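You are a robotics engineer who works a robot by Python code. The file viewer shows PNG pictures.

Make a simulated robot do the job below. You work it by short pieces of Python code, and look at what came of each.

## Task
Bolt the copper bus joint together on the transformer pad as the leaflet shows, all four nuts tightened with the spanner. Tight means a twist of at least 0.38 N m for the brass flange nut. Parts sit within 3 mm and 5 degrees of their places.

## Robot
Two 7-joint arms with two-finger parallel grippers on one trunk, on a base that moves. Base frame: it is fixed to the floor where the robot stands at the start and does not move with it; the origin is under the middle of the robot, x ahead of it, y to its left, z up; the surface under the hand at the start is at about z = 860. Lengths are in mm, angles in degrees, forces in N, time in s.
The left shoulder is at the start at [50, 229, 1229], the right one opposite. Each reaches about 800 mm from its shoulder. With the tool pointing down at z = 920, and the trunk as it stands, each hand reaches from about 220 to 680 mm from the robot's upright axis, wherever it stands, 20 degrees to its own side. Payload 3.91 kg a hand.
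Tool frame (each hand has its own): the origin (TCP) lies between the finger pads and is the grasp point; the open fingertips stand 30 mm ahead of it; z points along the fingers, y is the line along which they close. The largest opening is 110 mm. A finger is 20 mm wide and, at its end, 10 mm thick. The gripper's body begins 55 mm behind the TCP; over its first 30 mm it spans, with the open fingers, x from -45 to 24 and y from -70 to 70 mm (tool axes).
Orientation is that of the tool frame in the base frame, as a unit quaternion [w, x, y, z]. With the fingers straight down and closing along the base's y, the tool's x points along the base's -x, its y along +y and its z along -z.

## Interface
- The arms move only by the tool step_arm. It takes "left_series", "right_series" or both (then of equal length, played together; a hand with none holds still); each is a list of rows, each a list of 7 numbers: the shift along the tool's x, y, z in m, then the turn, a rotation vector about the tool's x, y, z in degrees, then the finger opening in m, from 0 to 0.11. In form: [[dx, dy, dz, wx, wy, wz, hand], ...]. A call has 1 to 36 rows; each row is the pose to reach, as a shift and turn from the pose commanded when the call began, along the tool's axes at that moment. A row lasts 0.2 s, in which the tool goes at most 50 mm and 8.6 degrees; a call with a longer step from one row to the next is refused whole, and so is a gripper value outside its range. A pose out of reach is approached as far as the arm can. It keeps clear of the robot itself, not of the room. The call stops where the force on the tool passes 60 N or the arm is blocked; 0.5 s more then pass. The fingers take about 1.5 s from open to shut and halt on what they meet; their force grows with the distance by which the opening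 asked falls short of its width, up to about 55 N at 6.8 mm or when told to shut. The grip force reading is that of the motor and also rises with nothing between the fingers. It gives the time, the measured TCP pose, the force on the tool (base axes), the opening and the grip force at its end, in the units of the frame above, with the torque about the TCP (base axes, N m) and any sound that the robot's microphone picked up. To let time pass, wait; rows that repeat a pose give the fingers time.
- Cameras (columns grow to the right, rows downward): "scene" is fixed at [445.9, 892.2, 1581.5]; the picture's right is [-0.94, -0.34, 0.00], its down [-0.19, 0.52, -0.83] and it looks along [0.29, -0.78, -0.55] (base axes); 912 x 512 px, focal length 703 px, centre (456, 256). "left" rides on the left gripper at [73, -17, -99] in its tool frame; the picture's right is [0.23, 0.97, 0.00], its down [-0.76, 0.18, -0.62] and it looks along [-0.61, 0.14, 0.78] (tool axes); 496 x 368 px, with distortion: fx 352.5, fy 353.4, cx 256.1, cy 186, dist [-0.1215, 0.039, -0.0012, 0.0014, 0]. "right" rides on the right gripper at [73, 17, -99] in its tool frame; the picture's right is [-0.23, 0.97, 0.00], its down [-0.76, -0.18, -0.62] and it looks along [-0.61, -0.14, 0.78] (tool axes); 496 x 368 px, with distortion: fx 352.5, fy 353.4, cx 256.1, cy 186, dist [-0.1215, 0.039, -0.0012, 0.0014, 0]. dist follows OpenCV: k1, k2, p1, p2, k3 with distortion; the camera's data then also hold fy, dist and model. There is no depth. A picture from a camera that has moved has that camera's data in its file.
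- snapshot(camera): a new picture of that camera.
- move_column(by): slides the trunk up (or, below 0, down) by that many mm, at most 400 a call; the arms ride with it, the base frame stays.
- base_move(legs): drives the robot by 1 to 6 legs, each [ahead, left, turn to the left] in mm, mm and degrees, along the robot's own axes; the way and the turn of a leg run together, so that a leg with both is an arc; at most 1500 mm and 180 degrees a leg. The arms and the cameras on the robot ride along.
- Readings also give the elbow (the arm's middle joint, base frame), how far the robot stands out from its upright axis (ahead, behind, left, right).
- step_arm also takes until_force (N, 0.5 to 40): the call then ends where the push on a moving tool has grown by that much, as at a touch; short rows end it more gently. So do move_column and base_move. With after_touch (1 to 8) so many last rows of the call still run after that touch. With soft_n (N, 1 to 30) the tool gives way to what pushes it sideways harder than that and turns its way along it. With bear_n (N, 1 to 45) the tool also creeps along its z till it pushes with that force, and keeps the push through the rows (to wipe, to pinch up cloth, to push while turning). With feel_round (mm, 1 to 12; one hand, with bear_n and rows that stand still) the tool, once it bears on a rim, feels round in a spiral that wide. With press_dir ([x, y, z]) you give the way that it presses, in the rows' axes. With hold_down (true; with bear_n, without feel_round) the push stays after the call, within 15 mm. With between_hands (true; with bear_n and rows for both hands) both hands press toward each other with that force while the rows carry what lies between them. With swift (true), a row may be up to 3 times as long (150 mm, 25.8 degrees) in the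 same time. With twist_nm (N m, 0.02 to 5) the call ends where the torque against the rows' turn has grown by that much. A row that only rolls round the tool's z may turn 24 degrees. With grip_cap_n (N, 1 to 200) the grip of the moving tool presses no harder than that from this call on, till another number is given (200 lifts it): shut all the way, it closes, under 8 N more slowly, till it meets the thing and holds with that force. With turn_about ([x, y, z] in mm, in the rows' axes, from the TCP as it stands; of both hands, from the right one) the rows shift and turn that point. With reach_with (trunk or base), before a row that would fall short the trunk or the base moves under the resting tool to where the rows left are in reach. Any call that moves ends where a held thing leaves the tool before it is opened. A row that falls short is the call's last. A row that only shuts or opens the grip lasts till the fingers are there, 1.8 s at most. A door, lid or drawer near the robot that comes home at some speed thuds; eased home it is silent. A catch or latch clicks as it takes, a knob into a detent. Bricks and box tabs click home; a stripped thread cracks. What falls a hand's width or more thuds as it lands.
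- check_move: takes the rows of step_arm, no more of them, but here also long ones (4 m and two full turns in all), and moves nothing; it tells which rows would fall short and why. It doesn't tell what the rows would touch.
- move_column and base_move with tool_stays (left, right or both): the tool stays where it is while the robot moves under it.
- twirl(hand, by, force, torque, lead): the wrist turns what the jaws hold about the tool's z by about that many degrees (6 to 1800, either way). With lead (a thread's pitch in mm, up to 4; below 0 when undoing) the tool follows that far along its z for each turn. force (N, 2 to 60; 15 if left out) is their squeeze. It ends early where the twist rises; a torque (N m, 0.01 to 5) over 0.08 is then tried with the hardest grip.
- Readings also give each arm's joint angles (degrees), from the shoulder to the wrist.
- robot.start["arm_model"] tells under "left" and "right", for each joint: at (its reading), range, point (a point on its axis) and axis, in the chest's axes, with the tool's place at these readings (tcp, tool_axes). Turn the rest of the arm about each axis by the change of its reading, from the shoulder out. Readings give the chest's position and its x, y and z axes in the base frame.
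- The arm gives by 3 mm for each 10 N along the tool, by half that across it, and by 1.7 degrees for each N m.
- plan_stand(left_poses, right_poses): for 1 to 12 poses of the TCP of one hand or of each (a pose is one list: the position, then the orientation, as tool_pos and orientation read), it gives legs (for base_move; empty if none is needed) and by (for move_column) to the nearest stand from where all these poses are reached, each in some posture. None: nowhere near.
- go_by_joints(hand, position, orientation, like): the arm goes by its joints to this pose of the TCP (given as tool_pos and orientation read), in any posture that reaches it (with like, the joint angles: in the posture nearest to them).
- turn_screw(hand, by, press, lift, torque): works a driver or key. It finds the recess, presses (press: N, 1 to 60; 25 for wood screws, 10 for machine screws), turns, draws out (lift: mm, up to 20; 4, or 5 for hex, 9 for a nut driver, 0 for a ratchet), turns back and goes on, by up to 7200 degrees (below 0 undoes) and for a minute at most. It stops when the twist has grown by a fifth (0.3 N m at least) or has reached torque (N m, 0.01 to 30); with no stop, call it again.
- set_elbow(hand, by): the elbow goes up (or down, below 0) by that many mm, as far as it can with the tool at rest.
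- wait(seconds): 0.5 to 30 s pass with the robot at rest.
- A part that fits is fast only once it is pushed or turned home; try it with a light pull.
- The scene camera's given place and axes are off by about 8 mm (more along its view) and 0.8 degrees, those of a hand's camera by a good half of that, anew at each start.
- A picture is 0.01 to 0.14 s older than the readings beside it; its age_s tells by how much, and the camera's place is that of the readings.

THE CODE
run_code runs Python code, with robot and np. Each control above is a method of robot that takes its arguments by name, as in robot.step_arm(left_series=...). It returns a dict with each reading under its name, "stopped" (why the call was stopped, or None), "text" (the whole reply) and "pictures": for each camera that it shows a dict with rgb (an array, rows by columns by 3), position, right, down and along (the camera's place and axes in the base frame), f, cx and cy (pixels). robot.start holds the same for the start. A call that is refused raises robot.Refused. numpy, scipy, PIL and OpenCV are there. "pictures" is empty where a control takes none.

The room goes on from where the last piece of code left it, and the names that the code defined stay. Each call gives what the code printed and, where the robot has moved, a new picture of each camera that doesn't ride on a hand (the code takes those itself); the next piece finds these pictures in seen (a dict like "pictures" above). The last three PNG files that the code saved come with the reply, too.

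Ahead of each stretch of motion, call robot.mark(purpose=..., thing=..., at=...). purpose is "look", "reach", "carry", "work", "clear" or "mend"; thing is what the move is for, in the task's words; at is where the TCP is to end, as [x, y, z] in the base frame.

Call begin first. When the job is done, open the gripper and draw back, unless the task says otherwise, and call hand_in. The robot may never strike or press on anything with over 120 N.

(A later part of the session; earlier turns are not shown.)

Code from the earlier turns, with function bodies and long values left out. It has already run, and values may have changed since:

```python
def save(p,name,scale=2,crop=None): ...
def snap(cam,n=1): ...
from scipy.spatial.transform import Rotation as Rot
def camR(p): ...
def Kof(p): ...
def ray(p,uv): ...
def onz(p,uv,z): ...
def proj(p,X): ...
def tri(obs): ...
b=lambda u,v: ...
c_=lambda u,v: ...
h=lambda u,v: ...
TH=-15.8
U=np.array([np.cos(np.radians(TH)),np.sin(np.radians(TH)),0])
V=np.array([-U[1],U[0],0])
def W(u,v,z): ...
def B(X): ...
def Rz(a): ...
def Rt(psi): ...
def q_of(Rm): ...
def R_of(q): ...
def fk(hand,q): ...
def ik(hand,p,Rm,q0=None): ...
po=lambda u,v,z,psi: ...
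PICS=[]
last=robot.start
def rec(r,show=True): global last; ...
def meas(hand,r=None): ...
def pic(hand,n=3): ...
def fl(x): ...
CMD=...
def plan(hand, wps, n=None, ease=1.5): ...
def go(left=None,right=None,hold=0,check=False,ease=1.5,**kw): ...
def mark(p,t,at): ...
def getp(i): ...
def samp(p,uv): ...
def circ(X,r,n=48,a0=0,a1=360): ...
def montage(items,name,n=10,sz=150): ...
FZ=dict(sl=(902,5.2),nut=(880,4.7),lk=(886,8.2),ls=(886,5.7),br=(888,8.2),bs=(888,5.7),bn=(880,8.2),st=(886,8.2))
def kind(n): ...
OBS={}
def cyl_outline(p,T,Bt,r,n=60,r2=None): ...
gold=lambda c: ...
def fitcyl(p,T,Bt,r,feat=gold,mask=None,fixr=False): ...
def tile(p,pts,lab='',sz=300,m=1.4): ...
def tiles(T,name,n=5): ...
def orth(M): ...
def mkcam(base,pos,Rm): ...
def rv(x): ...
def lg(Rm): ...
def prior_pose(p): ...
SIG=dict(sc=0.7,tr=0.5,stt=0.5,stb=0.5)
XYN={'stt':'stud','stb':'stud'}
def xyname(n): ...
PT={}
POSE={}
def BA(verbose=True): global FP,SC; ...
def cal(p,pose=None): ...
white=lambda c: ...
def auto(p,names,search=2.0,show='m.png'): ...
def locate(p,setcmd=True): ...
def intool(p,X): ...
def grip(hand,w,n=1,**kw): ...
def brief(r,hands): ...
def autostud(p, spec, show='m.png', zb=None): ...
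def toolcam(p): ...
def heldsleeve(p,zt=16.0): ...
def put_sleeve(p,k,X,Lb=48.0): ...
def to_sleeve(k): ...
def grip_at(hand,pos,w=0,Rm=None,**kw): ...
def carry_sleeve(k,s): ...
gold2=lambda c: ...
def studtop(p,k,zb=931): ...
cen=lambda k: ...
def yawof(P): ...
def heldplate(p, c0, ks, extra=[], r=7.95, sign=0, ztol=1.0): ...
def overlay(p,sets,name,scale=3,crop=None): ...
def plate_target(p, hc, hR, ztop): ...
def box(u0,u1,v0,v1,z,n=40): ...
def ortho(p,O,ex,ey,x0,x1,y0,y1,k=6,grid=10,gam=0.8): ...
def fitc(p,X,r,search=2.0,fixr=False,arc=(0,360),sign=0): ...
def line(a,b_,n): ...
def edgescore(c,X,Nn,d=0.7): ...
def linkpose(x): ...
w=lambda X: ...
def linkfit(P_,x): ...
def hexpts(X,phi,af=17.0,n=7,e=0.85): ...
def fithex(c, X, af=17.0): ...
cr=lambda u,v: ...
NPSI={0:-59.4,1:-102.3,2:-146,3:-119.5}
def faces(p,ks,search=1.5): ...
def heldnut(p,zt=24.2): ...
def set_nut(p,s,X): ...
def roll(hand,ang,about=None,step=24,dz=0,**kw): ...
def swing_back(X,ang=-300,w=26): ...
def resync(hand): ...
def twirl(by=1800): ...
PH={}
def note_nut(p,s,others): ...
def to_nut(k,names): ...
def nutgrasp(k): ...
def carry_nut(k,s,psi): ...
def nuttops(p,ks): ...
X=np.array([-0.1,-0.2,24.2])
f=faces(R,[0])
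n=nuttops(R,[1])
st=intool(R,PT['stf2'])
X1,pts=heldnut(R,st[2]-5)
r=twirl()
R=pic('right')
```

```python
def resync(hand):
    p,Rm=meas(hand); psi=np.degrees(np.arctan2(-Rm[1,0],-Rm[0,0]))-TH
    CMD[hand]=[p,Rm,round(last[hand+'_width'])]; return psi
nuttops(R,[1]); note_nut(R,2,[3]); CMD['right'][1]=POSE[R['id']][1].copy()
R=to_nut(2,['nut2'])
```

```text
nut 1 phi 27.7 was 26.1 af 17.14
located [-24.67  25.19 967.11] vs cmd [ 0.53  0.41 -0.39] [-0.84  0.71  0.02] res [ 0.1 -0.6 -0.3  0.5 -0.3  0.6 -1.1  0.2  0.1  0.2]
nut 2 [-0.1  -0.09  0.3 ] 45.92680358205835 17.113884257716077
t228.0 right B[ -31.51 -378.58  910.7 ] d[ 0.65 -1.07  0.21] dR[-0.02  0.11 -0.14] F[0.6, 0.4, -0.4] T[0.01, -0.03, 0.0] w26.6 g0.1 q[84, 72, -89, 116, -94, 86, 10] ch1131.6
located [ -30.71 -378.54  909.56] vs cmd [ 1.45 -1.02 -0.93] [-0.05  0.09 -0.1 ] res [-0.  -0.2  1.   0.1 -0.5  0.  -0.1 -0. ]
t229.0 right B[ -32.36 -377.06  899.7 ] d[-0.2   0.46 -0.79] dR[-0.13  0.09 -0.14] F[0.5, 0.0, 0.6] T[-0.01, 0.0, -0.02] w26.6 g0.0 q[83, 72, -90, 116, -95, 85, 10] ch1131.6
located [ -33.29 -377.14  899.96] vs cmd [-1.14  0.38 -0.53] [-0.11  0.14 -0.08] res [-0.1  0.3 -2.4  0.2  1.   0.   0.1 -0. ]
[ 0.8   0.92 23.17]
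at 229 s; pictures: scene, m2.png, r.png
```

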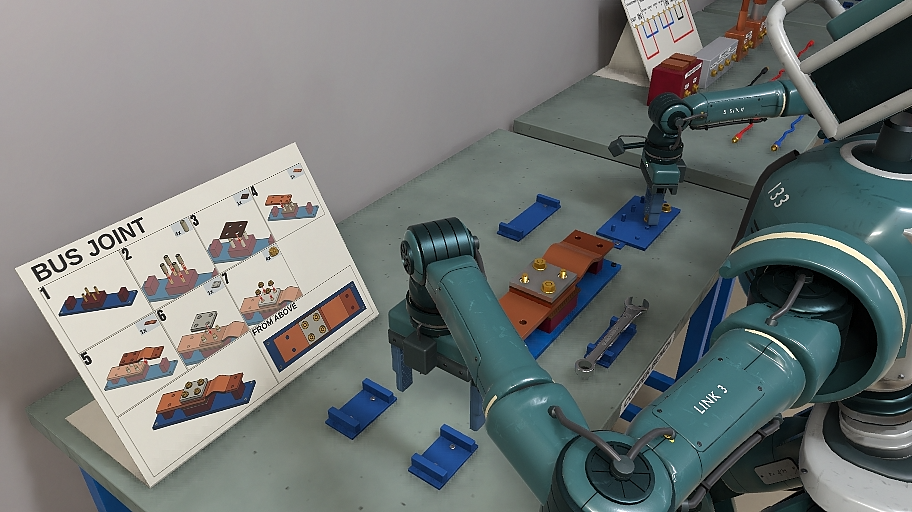

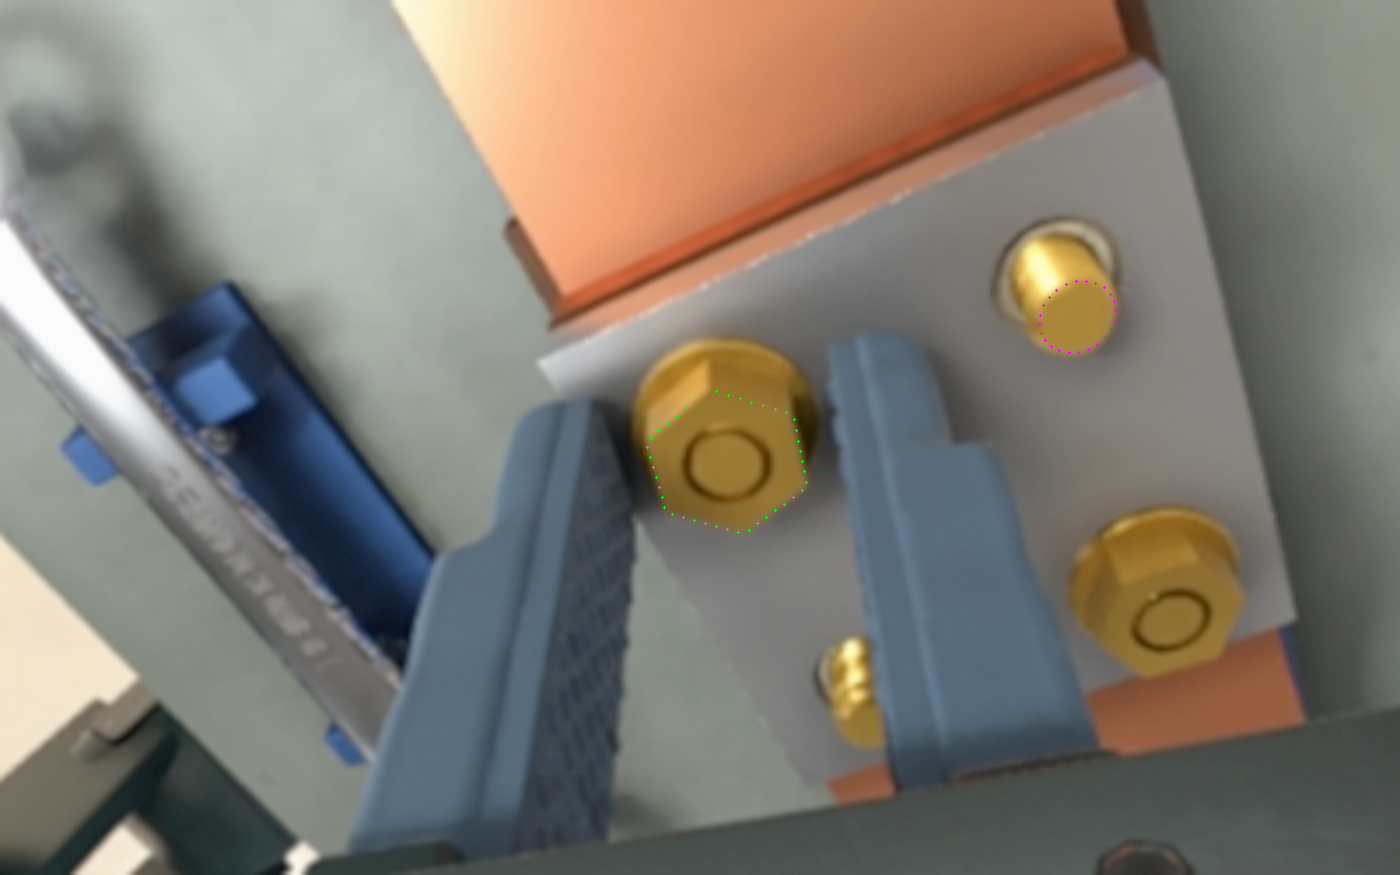

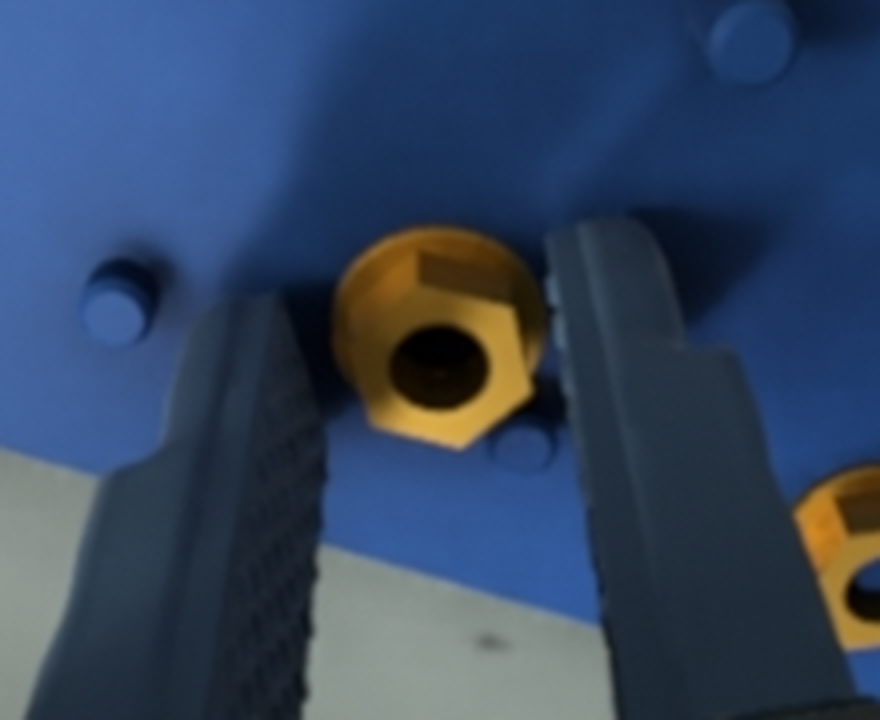

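```python
def plan(hand,wps,n=None,ease=1.5):
    p0,R0_,w0=CMD[hand]; P=[p0];Rs=[R0_];T=[0];Ws=[]
    pure=all(wp[1] is None or np.abs(lg(R0_.T@wp[1])[:2]).max()<1e-6 for wp in wps); ast=14.0 if pure else 8.0
    for wp in wps:
        p,Rm,w=wp[:3]; vs=wp[3] if len(wp)>3 else 45
        Rm=Rs[-1] if Rm is None else Rm
        w=(Ws[-1] if Ws else w0) if w is None else w
        ang=np.degrees(Rot.from_matrix(Rs[-1].T@Rm).magnitude())
        T.append(T[-1]+max(np.linalg.norm(p-P[-1])/vs,ang/ast,1e-3));P.append(np.array(p,float));Rs.append(Rm);Ws.append(w)
    T=np.array(T);P=np.array(P)
    N=int(np.ceil(T[-1]+ease-0.05)) if n is None else n
    N=max(N,2); e=min(ease,N-T[-1]) if N-T[-1]>0 else 0
    T=T*(N-e)/T[-1]
    rv_=np.array([Rot.from_matrix(R0_.T@Rm).as_rotvec() for Rm in Rs])
    if pure: rv_[:,:2]=0; rv_[:,2]=np.unwrap(rv_[:,2])
    Q=np.c_[(P-p0)@R0_/1000,np.degrees(rv_)]
    rows=[]
    for k in range(1,N+1):
        ts=np.linspace(k-e,k,21)
        q=[np.interp(ts,T,Q[:,j]).mean() for j in range(6)]
        leg=min(max(np.searchsorted(T,k-e/2-0.5)-1,0),len(Ws)-1)
        rows.append(fl(q)+[float(Ws[leg])/1000])
    rows[-1][6]=float(Ws[-1])/1000
    return rows,[P[-1],Rs[-1],Ws[-1]]
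R=carry_nut(2,3,32)
n=nuttops(R,[1,2]); locate(R); X,pts=heldnut(R); print('stud',intool(R,PT['stf3']))
overlay(R,[pts,n,proj(cal(R),circ(PT['stf3']-[0,0,10]+0.4*U+0.4*V,8))],'m.png',4,(50,0,420,250))
```

```text
t229.9 right B[ -33.34 -378.37  902.7 ] d[-1.18 -0.86  2.21] dR[-0.13  0.1  -0.01] F[0.3, 0.4, 1.0] T[0.01, 0.0, -0.01] w16.6 g11.3 q[83, 72, -90, 116, -95, 85, 10] ch1131.6
Traceback (most recent call last):
  File "code63", line 26, in <module>
    R=carry_nut(2,3,32)
  File "code59", line 9, in carry_nut
    go(right=[(p+[0,0,25],None,0,20),(W(-30,-235,995),Rt(ps+(psi-ps)*0.4),0),(tg+[0,0,8],Rt(psi),0),(tg,None,0,5)])
    ~~^^^^^^^^^^^^^^^^^^^^^^^^^^^^^^^^^^^^^^^^^^^^^^^^^^^^^^^^^^^^^^^^^^^^^^^^^^^^^^^^^^^^^^^^^^^^^^^^^^^^^^^^^^^^^
  File "code8", line 41, in go
    r=rec(robot.step_arm(**args,**kw),False)
          ~~~~~~~~~~~~~~^^^^^^^^^^^^^
Refused: row 3 steps farther than a row can; nothing moved
at 230 s; pictures: scene
```

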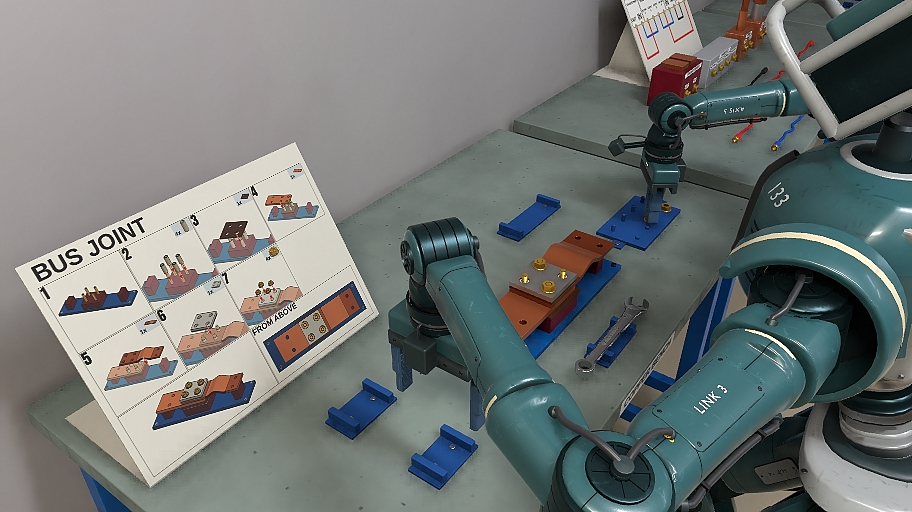

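```python
def plan(hand,wps,n=None,ease=1.5):
    p0,R0_,w0=CMD[hand]; P=[p0];Rs=[R0_];T=[0];Ws=[]
    pure=all(wp[1] is None or np.abs(lg(R0_.T@wp[1])[:2]).max()<1e-6 for wp in wps)
    for wp in wps:
        p,Rm,w=wp[:3]; vs=wp[3] if len(wp)>3 else 45
        Rm=Rs[-1] if Rm is None else Rm
        w=(Ws[-1] if Ws else w0) if w is None else w
        ang=np.degrees(Rot.from_matrix(Rs[-1].T@Rm).magnitude())
        T.append(T[-1]+max(np.linalg.norm(p-P[-1])/vs,ang/8.3,1e-3));P.append(np.array(p,float));Rs.append(Rm);Ws.append(w)
    T=np.array(T);P=np.array(P)
    N=int(np.ceil(T[-1]+ease-0.05)) if n is None else n
    N=max(N,2); e=min(ease,N-T[-1]) if N-T[-1]>0 else 0
    T=T*(N-e)/T[-1]
    rv_=np.array([Rot.from_matrix(R0_.T@Rm).as_rotvec() for Rm in Rs])
    if pure: rv_[:,:2]=0; rv_[:,2]=np.unwrap(rv_[:,2])
    Q=np.c_[(P-p0)@R0_/1000,np.degrees(rv_)]
    rows=[]
    for k in range(1,N+1):
        ts=np.linspace(k-e,k,21)
        q=[np.interp(ts,T,Q[:,j]).mean() for j in range(6)]
        leg=min(max(np.searchsorted(T,k-e/2-0.5)-1,0),len(Ws)-1)
        rows.append(fl(q)+[float(Ws[leg])/1000])
    rows[-1][6]=float(Ws[-1])/1000
    return rows,[P[-1],Rs[-1],Ws[-1]]
tg=PT['stf3']+[0,0,40]; p=CMD['right'][0]; ps=NPSI[2]; psi=32
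mark('carry','flange nut',tg)
go(right=[(p+[0,0,25],None,0,15),(W(-30,-235,995),Rt(ps+(psi-ps)*0.4),0),(tg+[0,0,8],Rt(psi),0),(tg,None,0,5)])
R=pic('right')
n=nuttops(R,[1,2]); locate(R); X,pts=heldnut(R); print('stud',intool(R,PT['stf3']))
overlay(R,[pts,n,proj(cal(R),circ(PT['stf3']-[0,0,10]+0.4*U+0.4*V,8))],'m.png',4,(50,0,420,250))
```

```text
t235.8 right B[ 16.23  24.55 984.5 ] d[-1.17 -0.49  1.52] dR[-0.21 -0.15 -0.22] F[-1.1, 0.4, -0.4] T[0.0, -0.02, -0.04] w16.1 g21.3 q[92, 0, -85, 79, -89, 95, -133] ch1132.1
nut 1 phi 27.2 was 26.1 af 17.05
nut 2 phi 46.8 was 45.9 af 17.08
located [ 15.86  25.75 984.14] vs cmd [-1.54  0.72  1.16] [-0.09 -0.24 -0.27] res [-0.2 -0.2  0.3  0.1 -0.7  0.6  0.1  0.1  0.1 -0.2]
nut hole [ 0.73 -0.13 24.2 ] 5.168022847021337 hex [ 0.75 -0.2  24.2 ] 29.692516511819715 16.79825356463102
stud [-0.79 -1.31 41.17]
at 236 s; pictures: scene, m.png
```

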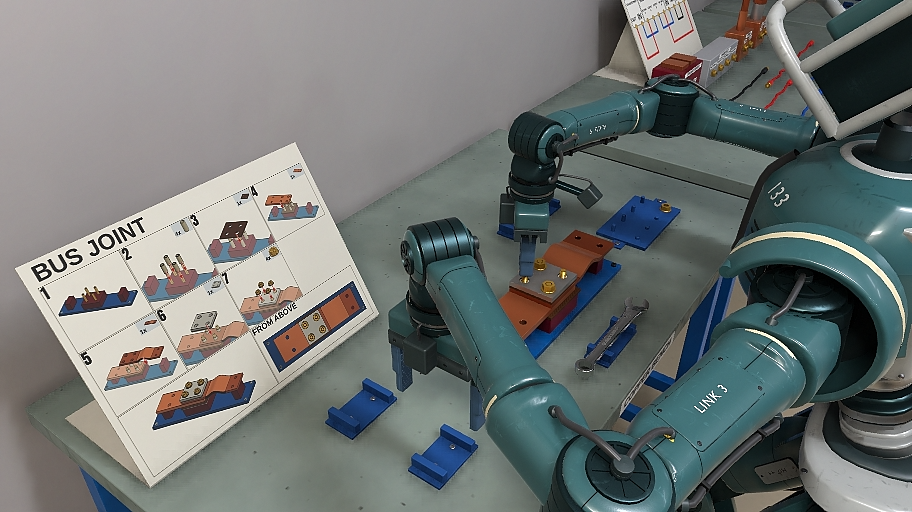

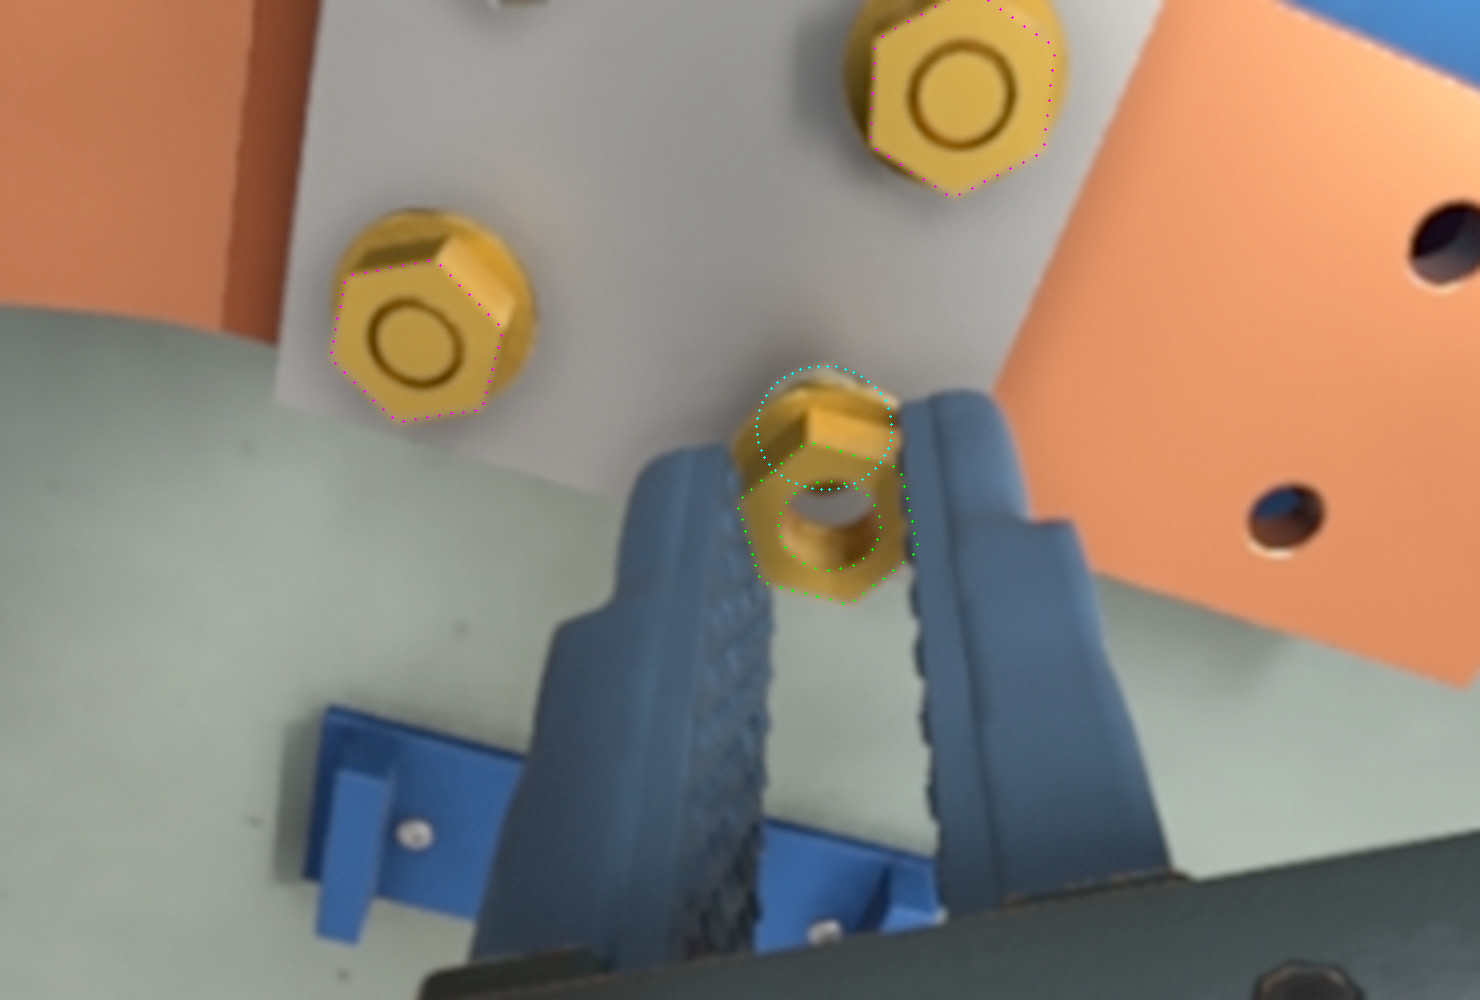

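```python
PH[1]=26.8; PH[2]=46.4
def start_nut(R,s,X,others):
    top=set_nut(R,s,X)
    R=pic('right'); n=nuttops(R,others); locate(R); st=intool(R,PT[f'stf{s}']); print('stud',st); X1,pts=heldnut(R,X[2])
    overlay(R,[pts,n],'m.png',3,(50,0,420,250))
    assert st[2]<X[2]+8.6 and np.abs(st[:2]-X[:2]).max()<0.9
    mark('work','flange nut',CMD['right'][0]-[0,0,1.2])
    r=roll('right',288,[X[0],X[1],30],bear_n=3,twist_nm=0.15)
    assert not r['stopped']
    swing_back(X)
    R=pic('right'); n=nuttops(R,others); locate(R); st=intool(R,PT[f'stf{s}']); print('stud',st); X1,pts=heldnut(R,st[2]-4.8)
    overlay(R,[pts,n],'m2.png',3,(50,0,420,250))
    assert np.abs(st[:2]).max()<0.9 and np.abs(X1[:2]-st[:2]).max()<0.7 and 27.3<st[2]<31
start_nut(R,3,np.array([0.4,-0.15,24.8]),[1,2])
mark('work','flange nut',CMD['right'][0]-[0,0,5])
r=twirl()
R=pic('right'); save(R,'r.png',3,(50,0,450,250))
```

```text
t237.7 right B[ 18.24  24.8  974.9 ] d[ 0.72 -0.59  0.62] dR[ 0.15 -0.21 -0.22] F[0.2, 2.6, -0.2] T[0.09, 0.07, 0.0] w16.2 g21.9 q[91, 0, -86, 79, -90, 94, -134] ch1132.1
nut 1 phi 26.7 was 26.8 af 17.08
nut 2 phi 46.5 was 46.4 af 17.16
located [ 17.42  25.11 974.39] vs cmd [-0.09 -0.28  0.11] [ 0.11 -0.16 -0.25] res [-0.1 -0.3  0.2  0.2 -0.7  0.7 -0.1  0.1  0.1 -0.3]
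stud [ 0.15 -0.09 31.41]
nut hole [ 0.51 -0.04 24.8 ] 5.191236055967234 hex [ 0.52 -0.21 24.8 ] 29.783014683448695 16.833156587456717
t241.0 right B[ 17.38  24.15 972.7 ] d[ 0.47 -0.98 -1.69] dR[ 0.16 -0.   -0.14] F[-0.9, 4.7, 2.1] T[0.18, 0.05, 0.0] w16.1 g21.4 q[93, 0, -88, 79, -88, 93, 154] ch1132.1
t245.0 right B[ 18.24  24.8  972.7 ] d[0. 0. 0.] dR[-0.14  0.08 -0.07] F[0.1, -0.3, -0.4] T[0.01, 0.02, 0.0] w26.5 g0.0 q[92, 0, -86, 79, -89, 94, -146] ch1132.1
nut 1 phi 26.6 was 26.8 af 17.06
nut 2 phi 46.7 was 46.4 af 17.14
located [ 17.13  24.12 972.27] vs cmd [-1.1  -0.69 -0.43] [-0.06  0.08 -0.1 ] res [-0.1 -0.3  0.3  0.1 -1.9  0.8 -0.1  0.1  0.1 -0.3]
stud [-0.89  0.48 29.29]
nut hole [-0.78  0.47 24.49] 5.198556707602911 hex [-0.81  0.55 24.49] 29.716924473113924 17.19432813617385
psi -120.76649527760527
t289.1 right B[ 16.88  25.56 967.4 ] d[0. 0. 0.] dR[0. 0. 0.] F[0.0, 0.3, 0.0] T[0.01, 0.01, 0.0] w27.5 g0.0 q[93, 0, -89, 79, -88, 91, 19] ch1132.1
   >> the twist at the wrist rose to the torque asked for {'left_mean force': [-0.33, -0.15, 0.01], 'right_mean force': [-0.38, -0.22, -0.03], 'fingers rolled': 1113.0, 'strokes': 8}
at 289 s; pictures: scene, m.png, m2.png, r.png
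```

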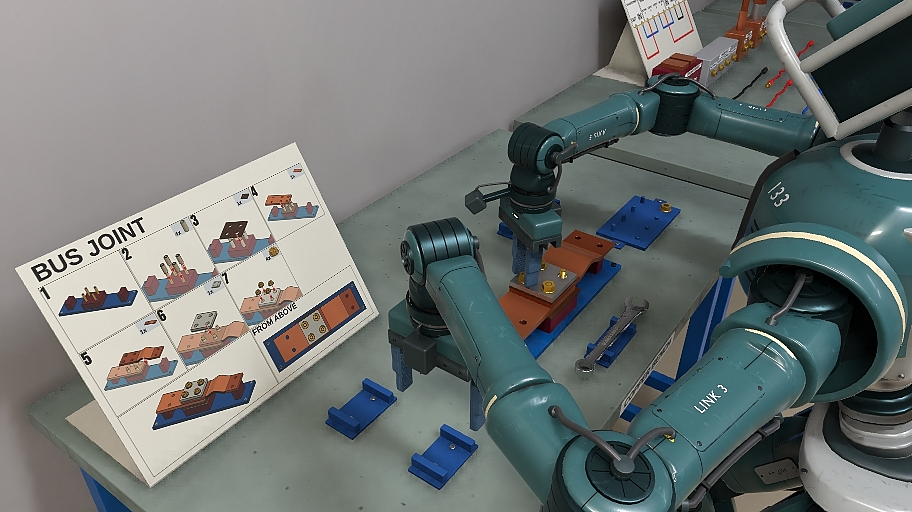

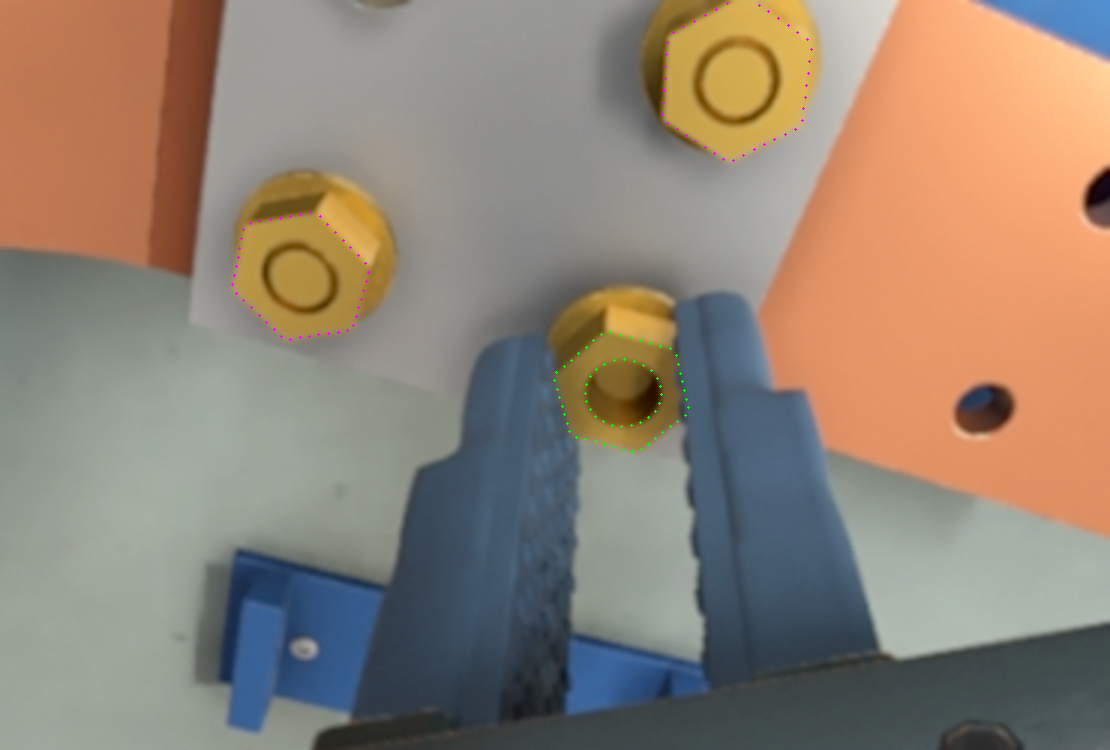

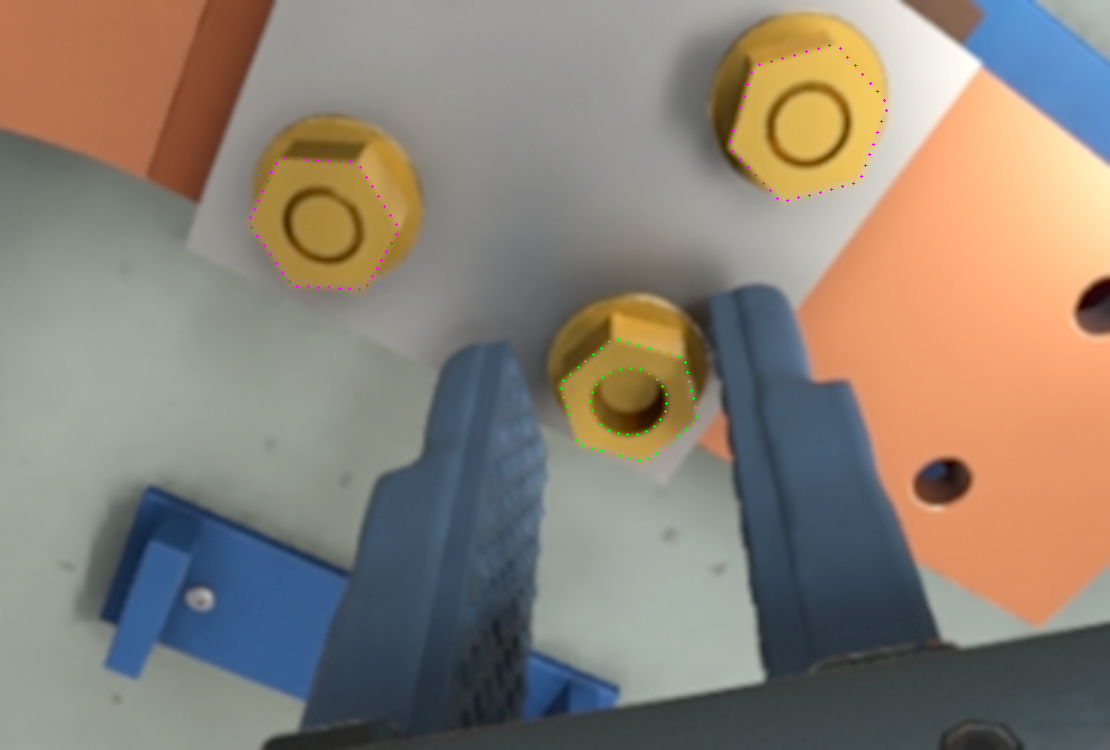

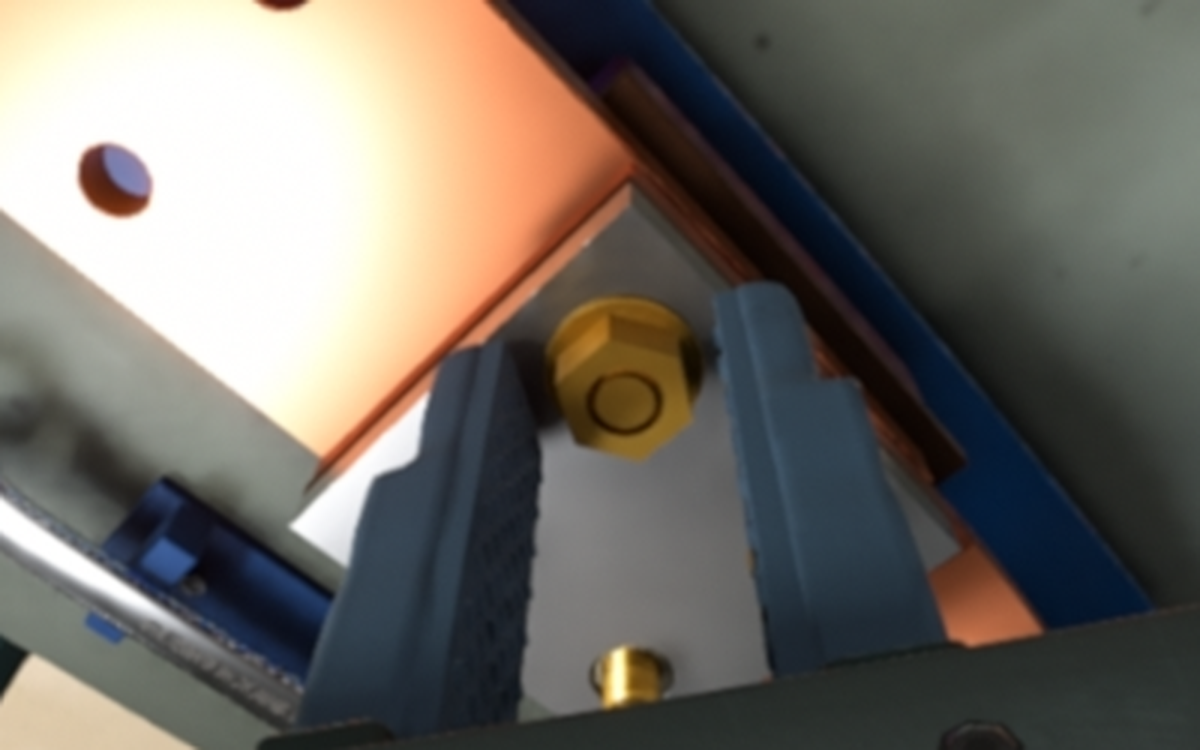

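```python
PH[3]=29.0; nuttops(R,[3]); locate(R); PH[3]=fithex(cal(R),PT['ntp3'])[1]; CMD['right'][1]=POSE[R['id']][1].copy()
NPSI[3]=-59.5
R=to_nut(3,['nut3'])
assert np.abs(intool(R,PT['nut3'])-[0,0,23.7]).max()<2
R=carry_nut(3,0,42)
n=nuttops(R,[1,2]); locate(R); X,pts=heldnut(R); print('stud',intool(R,PT['stf0']))
overlay(R,[pts,n,proj(cal(R),circ(PT['stf0']-[0,0,10]+0.4*U+0.4*V,8))],'m.png',4,(50,0,420,250))
```

```text
nut 3 phi 28.5 was 29.0 af 16.96
located [ 17.47  25.47 967.43] vs cmd [ 0.59 -0.09  0.03] [-0.04  0.07  0.01] res [-0.1  0.  -0.3  0.2  0.1  0.   0.  -0. ]
t292.7 right B[ -40.77 -437.32  910.4 ] d[ 0.09 -0.77 -0.09] dR[-0.18  0.14 -0.07] F[0.1, -0.3, -0.3] T[0.05, 0.01, -0.01] w27.5 g0.1 q[83, 80, -88, 113, -93, 86, -87] ch1130.7
located [ -40.12 -437.36  910.05] vs cmd [ 0.74 -0.81 -0.44] [-0.16  0.09 -0.04] res [-0.1  0.  -0.5 -0.  -0.  -0.   0.   0. ]
t293.6 right B[ -40.6  -434.99  900.  ] d[ 0.26  1.56 -0.49] dR[-0.18  0.14 -0.07] F[-0.2, -0.4, 0.2] T[0.0, 0.01, 0.01] w27.5 g0.3 q[82, 80, -89, 114, -94, 84, -87] ch1130.7
located [ -41.19 -435.97  899.63] vs cmd [-0.33  0.58 -0.87] [-0.14  0.12 -0.05] res [-0.1  0.1 -0.8 -0.4  0.2 -0.   0.  -0. ]
[-0.62  0.05 22.83]
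t294.5 right B[ -40.63 -437.08  902.1 ] d[ 0.23 -0.53  1.61] dR[-0.18  0.14 -0.07] F[0.6, -0.6, -0.2] T[0.0, 0.03, 0.0] w16.5 g20.0 q[82, 80, -89, 113, -94, 84, -87] ch1130.7
t298.4 right B[-25.47 -22.38 984.8 ] d[-0.58 -1.63  1.82] dR[-0.11 -0.03  0.29] F[-0.2, -0.3, 0.9] T[-0.02, -0.03, 0.03] w16.3 g20.9 q[92, 10, -84, 97, -87, 96, -136] ch1129.7
nut 1 phi 12.2 was 26.8 af 17.07
nut 2 phi 47.1 was 46.4 af 16.88
located [-26.9  -23.71 986.91] vs cmd [-2.02 -2.95  3.93] [-0.2  -0.12  0.3 ] res [-5.1  2.7  2.3 -2.6 -2.  -2.5  5.4 -0.5 -0.2  0.5]
nut hole [ 0.16 -0.1  24.2 ] 5.1918411298489975 hex [ 0.2  -0.12 24.2 ] 27.42364181797303 16.819486615109543
stud [-3.46  1.01 43.92]
at 298 s; pictures: scene, r.png, m.png
```

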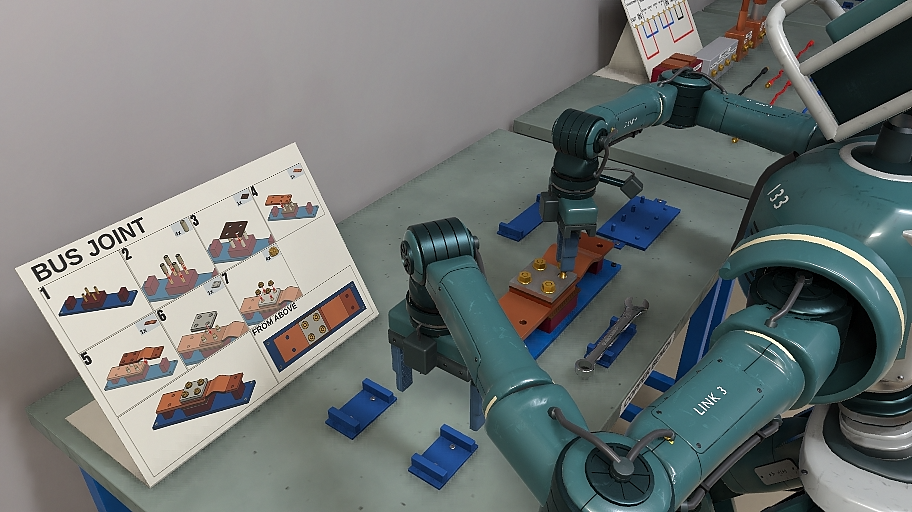

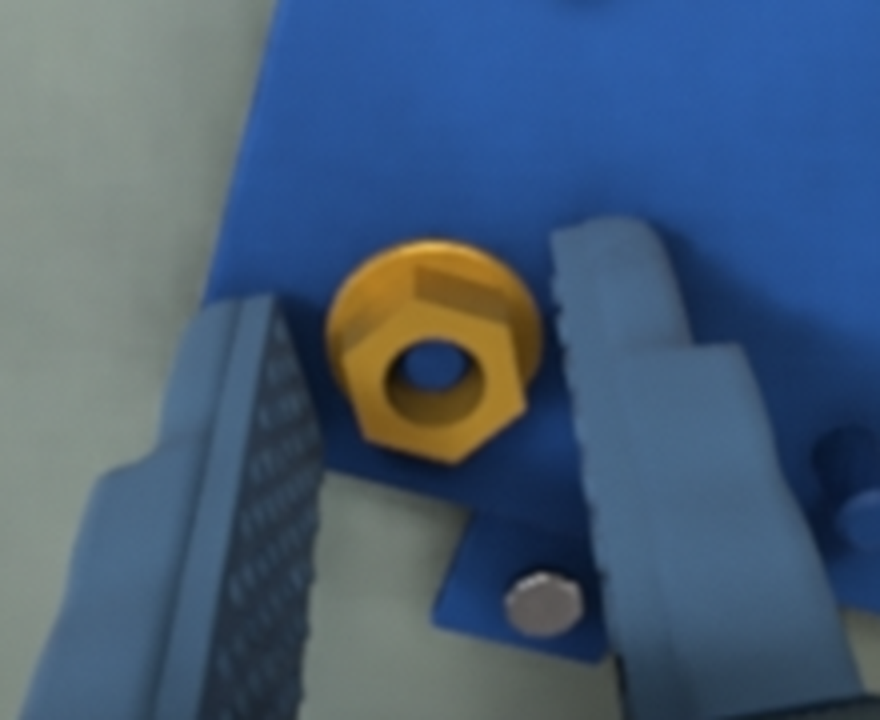

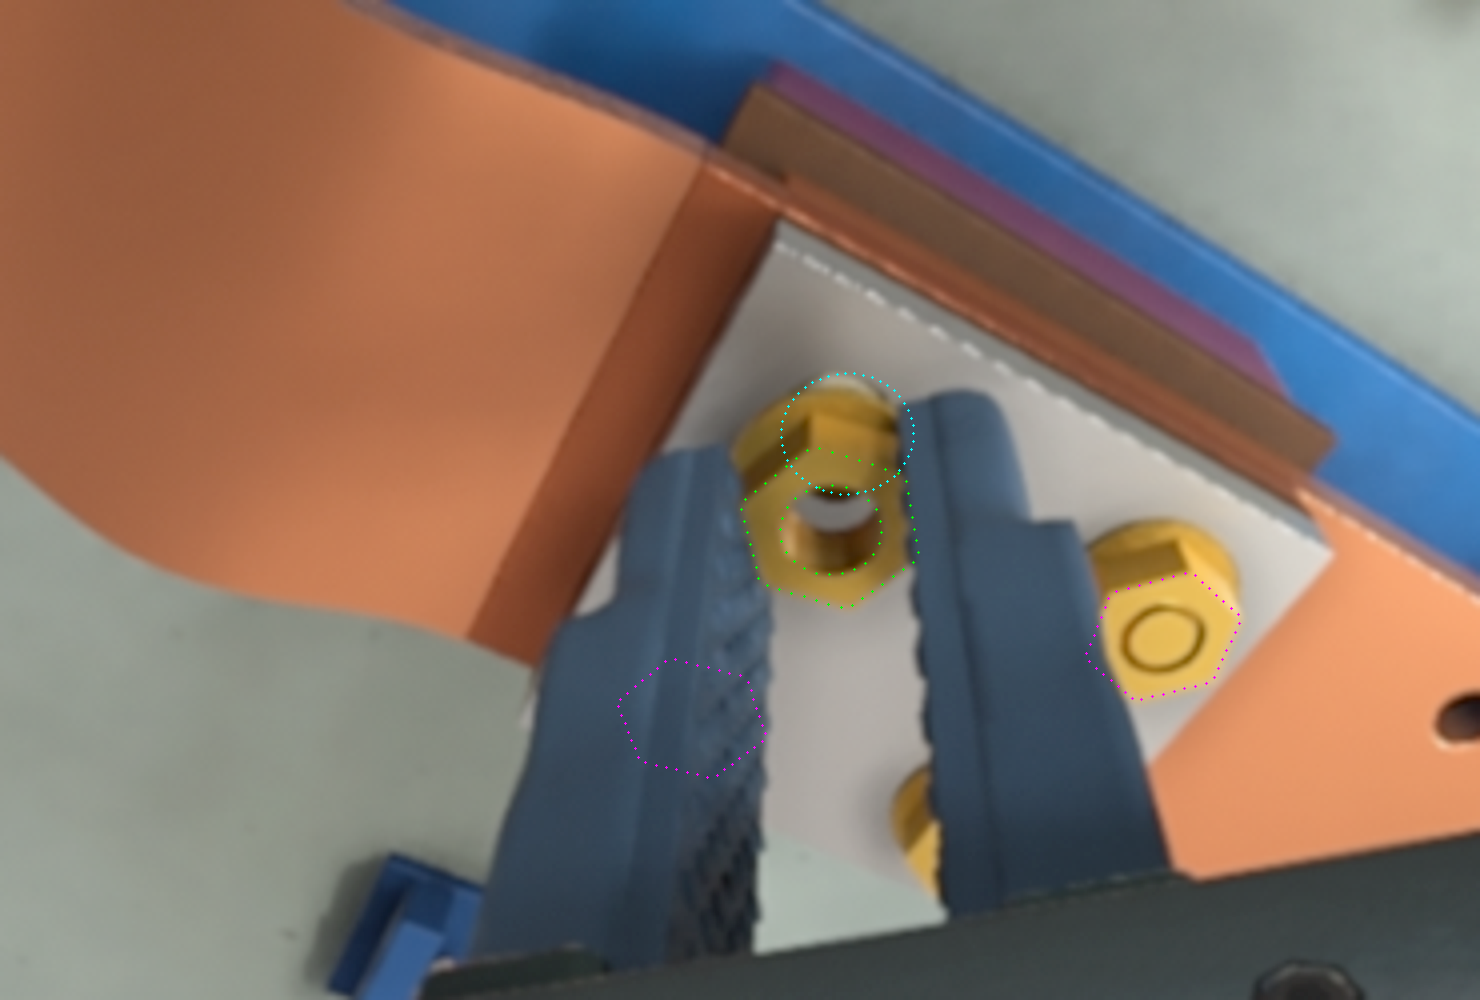

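```python
OBS.pop((R['id'],'ntp1')); POSE.pop(R['id']); locate(R); st=intool(R,PT['stf0']); print(st)
assert np.abs(st[:2]).max()<2.5
start_nut(R,0,np.array([0.1,-0.15,24.3]),[2])
mark('work','flange nut',CMD['right'][0]-[0,0,5])
r=twirl()
R=pic('right'); save(R,'r.png',3,(0,0,496,250))
```

```text
located [-26.06 -21.91 983.75] vs cmd [-1.17 -1.16  0.77] [-0.16 -0.11  0.26] res [-0.   0.   0.2 -0.   0.1  0.  -0.  -0. ]
[-1.63  0.2  40.77]
t300.4 right B[-25.45 -19.15 977.5 ] d[-0.44  1.35  3.72] dR[-0.11 -0.03  0.29] F[-0.5, -1.8, 1.0] T[-0.04, -0.01, 0.01] w16.3 g20.2 q[92, 10, -85, 96, -88, 95, -136] ch1129.7
   >> stopped in row 7 (right hand): the force on the tool changed by as much as was asked; the commanded pose now lies on the row's line, as far along as the tool got {'stopped in row 7 (right hand)': "the force on the tool changed by as much as was asked; the commanded pose now lies on the row's line, as far along as the tool got"}
   (CMD position reset to the reading)
nut 2 phi 47.1 was 46.4 af 16.8
located [-24.59 -19.52 977.51] vs cmd [0.41 0.98 0.01] [-0.12 -0.04  0.23] res [-0.2 -0.2 -0.2 -1.1 -0.6 -0.1  0.  -0. ]
stud [ 1.04 -0.64 34.53]
nut hole [ 0.02  0.31 24.3 ] 5.009589087051554 hex [ 0.13 -0.06 24.3 ] 28.492092022703563 16.834224921601706
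Traceback (most recent call last):
  File "code67", line 4, in <module>
    start_nut(R,0,np.array([0.1,-0.15,24.3]),[2])
    ~~~~~~~~~^^^^^^^^^^^^^^^^^^^^^^^^^^^^^^^^^^^^
  File "code65", line 7, in start_nut
    assert st[2]<X[2]+8.6 and np.abs(st[:2]-X[:2]).max()<0.9
           ^^^^^^^^^^^^^^^^^^^^^^^^^^^^^^^^^^^^^^^^^^^^^^^^^
AssertionError
at 300 s; pictures: scene, m.png
```

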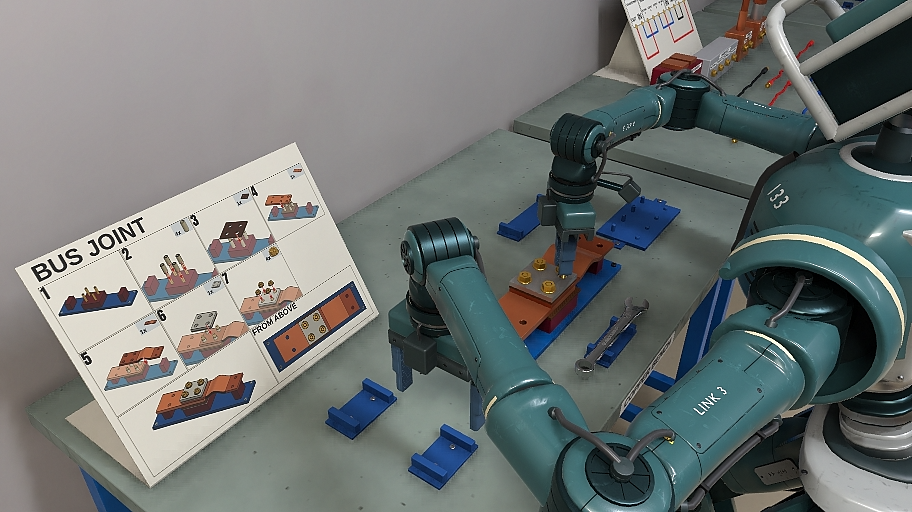

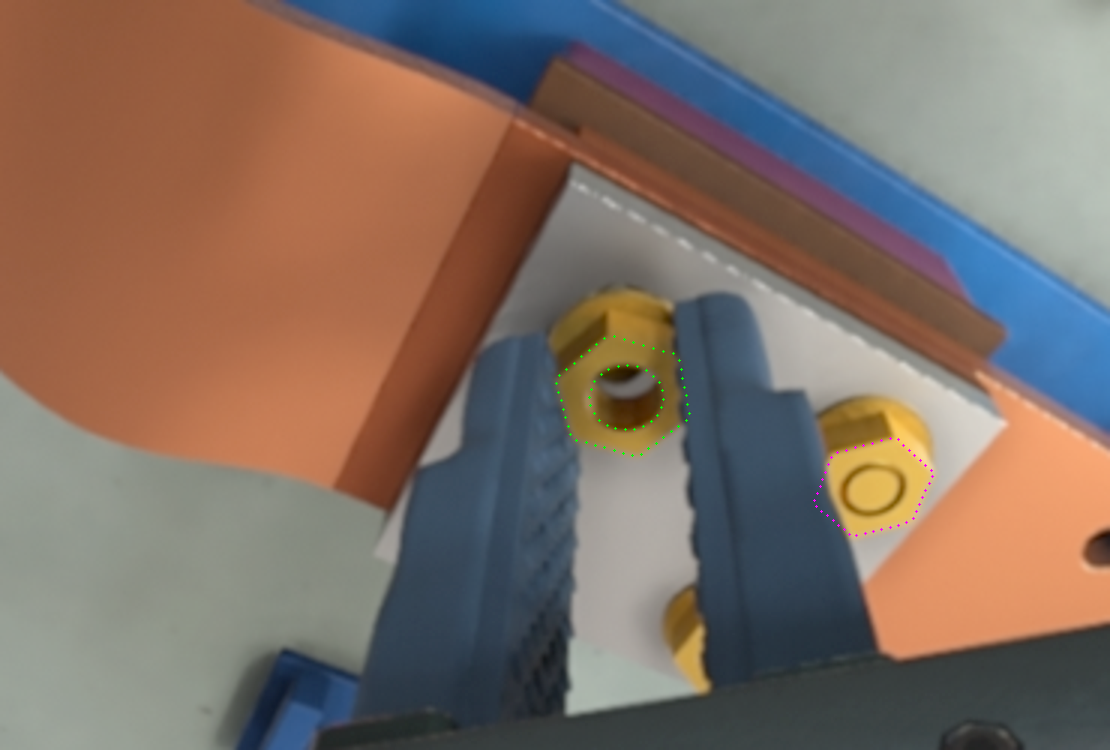

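```python
R=PICS[-1]; X=np.array([0.05,-0.1,24.3]); tp,tR=POSE[R['id']]
top=CMD['right'][0]+PT['stf0']-(tp+tR@(X+[0,0,10]))
mark('mend','flange nut',top-[0,0,3])
r=go(right=[(top+[0,0,0.8],None,0,0.7),(top-[0,0,3.3],None,0,1.2)],ease=1,until_force=4)
R=pic('right'); n=nuttops(R,[2]); locate(R); st=intool(R,PT['stf0']); print('stud',st); X1,pts=heldnut(R,X[2])
overlay(R,[pts,n],'m.png',3,(50,0,420,250))
```

```text
t301.9 right B[-25.18 -20.84 974.8 ] d[-0.21 -0.26  0.82] dR[-0.09 -0.14  0.29] F[0.7, 0.3, 0.9] T[-0.01, -0.02, -0.03] w16.3 g20.7 q[91, 10, -85, 96, -88, 95, -136] ch1129.7
nut 2 phi 46.8 was 46.4 af 16.88
located [-25.12 -20.75 974.1 ] vs cmd [-0.15 -0.16  0.12] [-0.13 -0.15  0.21] res [ 0.2 -0.  -0.4  0.6  0.   0.   0.   0.1]
stud [-0.13 -0.06 31.12]
nut hole [ 0.14 -0.01 24.3 ] 5.14436839368201 hex [ 0.16 -0.15 24.3 ] 28.489912591742172 16.835509469169047
at 302 s; pictures: scene, m.png
```

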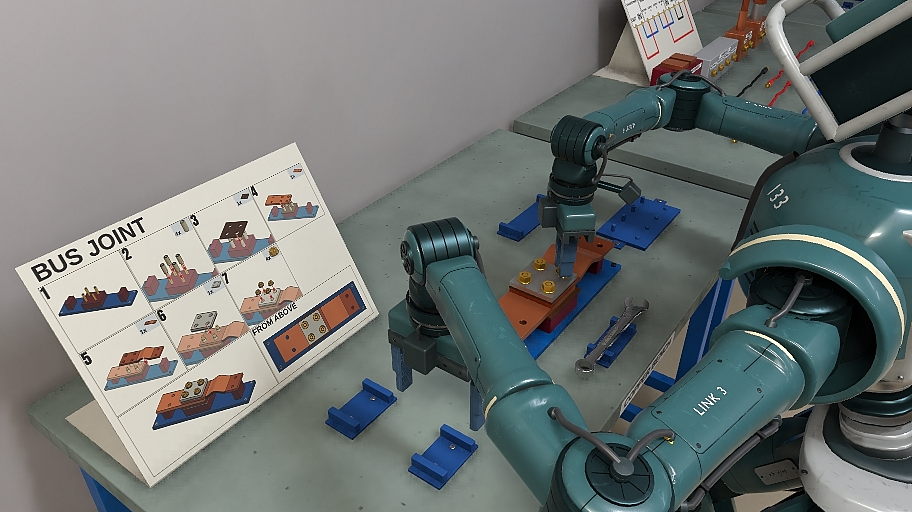

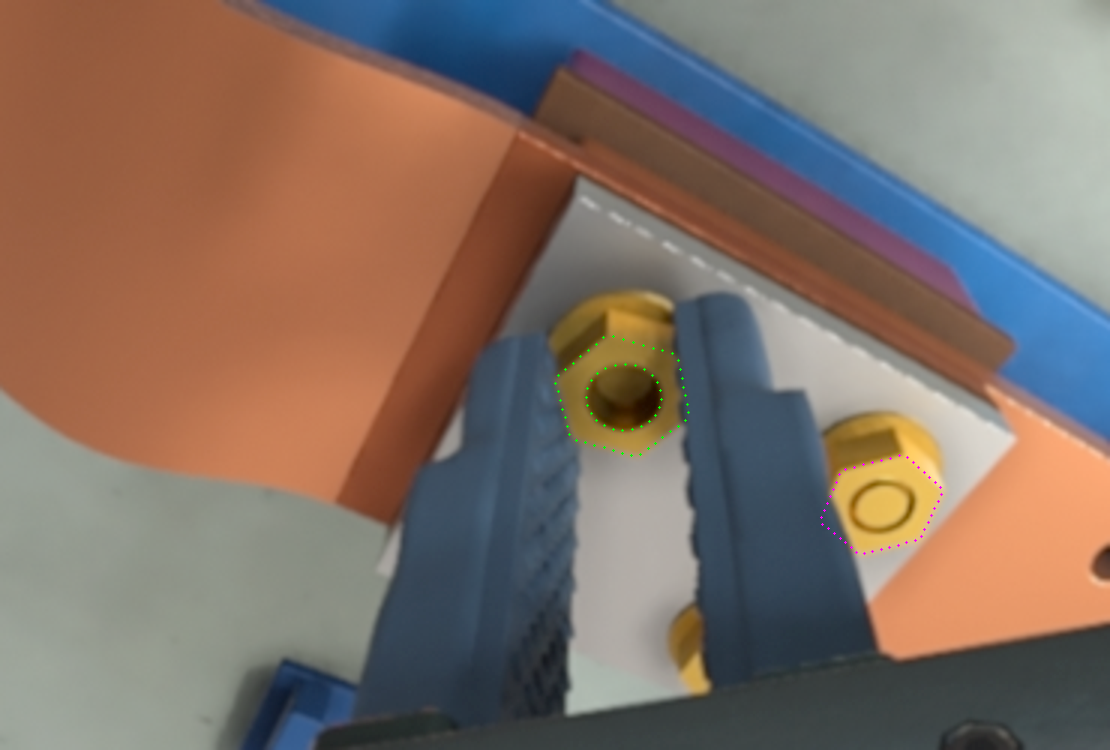

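```python
mark('work','flange nut',CMD['right'][0]-[0,0,6])
r=roll('right',288,[0.05,-0.1,30],bear_n=3,twist_nm=0.15)
assert not r['stopped']
swing_back([0.05,-0.1])
R=pic('right'); st=intool(R,PT['stf0']); print('stud',st); X1,pts=heldnut(R,st[2]-4.8)
overlay(R,[pts],'m2.png',3,(50,0,420,250))
assert np.abs(X1[:2]).max()<1.0 and 27<st[2]<31
r=twirl()
R=pic('right'); save(R,'r.png',3,(0,0,496,250))
```

```text
t305.4 right B[-24.85 -20.54 974.4 ] d[0.35 0.31 0.3 ] dR[ 0.1  -0.24 -0.09] F[0.3, -0.8, 3.4] T[-0.04, -0.02, 0.0] w16.1 g26.7 q[94, 10, -89, 97, -86, 91, 152] ch1129.7
t308.9 right B[-25.45 -20.61 972.8 ] d[0. 0. 0.] dR[ 0.25 -0.03  0.08] F[-0.5, 0.5, 0.2] T[-0.02, 0.0, 0.03] w26.2 g0.0 q[90, 10, -85, 97, -89, 95, -148] ch1129.7
stud [-0.35 -0.69 29.33]
nut hole [-0.63 -0.62 24.53] 5.1855074699774395 hex [-0.66 -0.74 24.53] 28.09173610472177 16.99966522589329
psi -113.37519866621504
t352.9 right B[-24.77 -22.29 969.3 ] d[0. 0. 0.] dR[0. 0. 0.] F[1.3, 0.7, 0.2] T[0.02, -0.01, 0.01] w26.8 g0.0 q[90, 10, -85, 96, -89, 96, 20] ch1129.7
   >> the twist at the wrist rose to the torque asked for {'left_mean force': [-0.36, 0.33, 0.03], 'right_mean force': [-0.11, -0.01, -0.06], 'fingers rolled': 1126.0, 'strokes': 8}
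at 353 s; pictures: scene, m2.png, r.png
```

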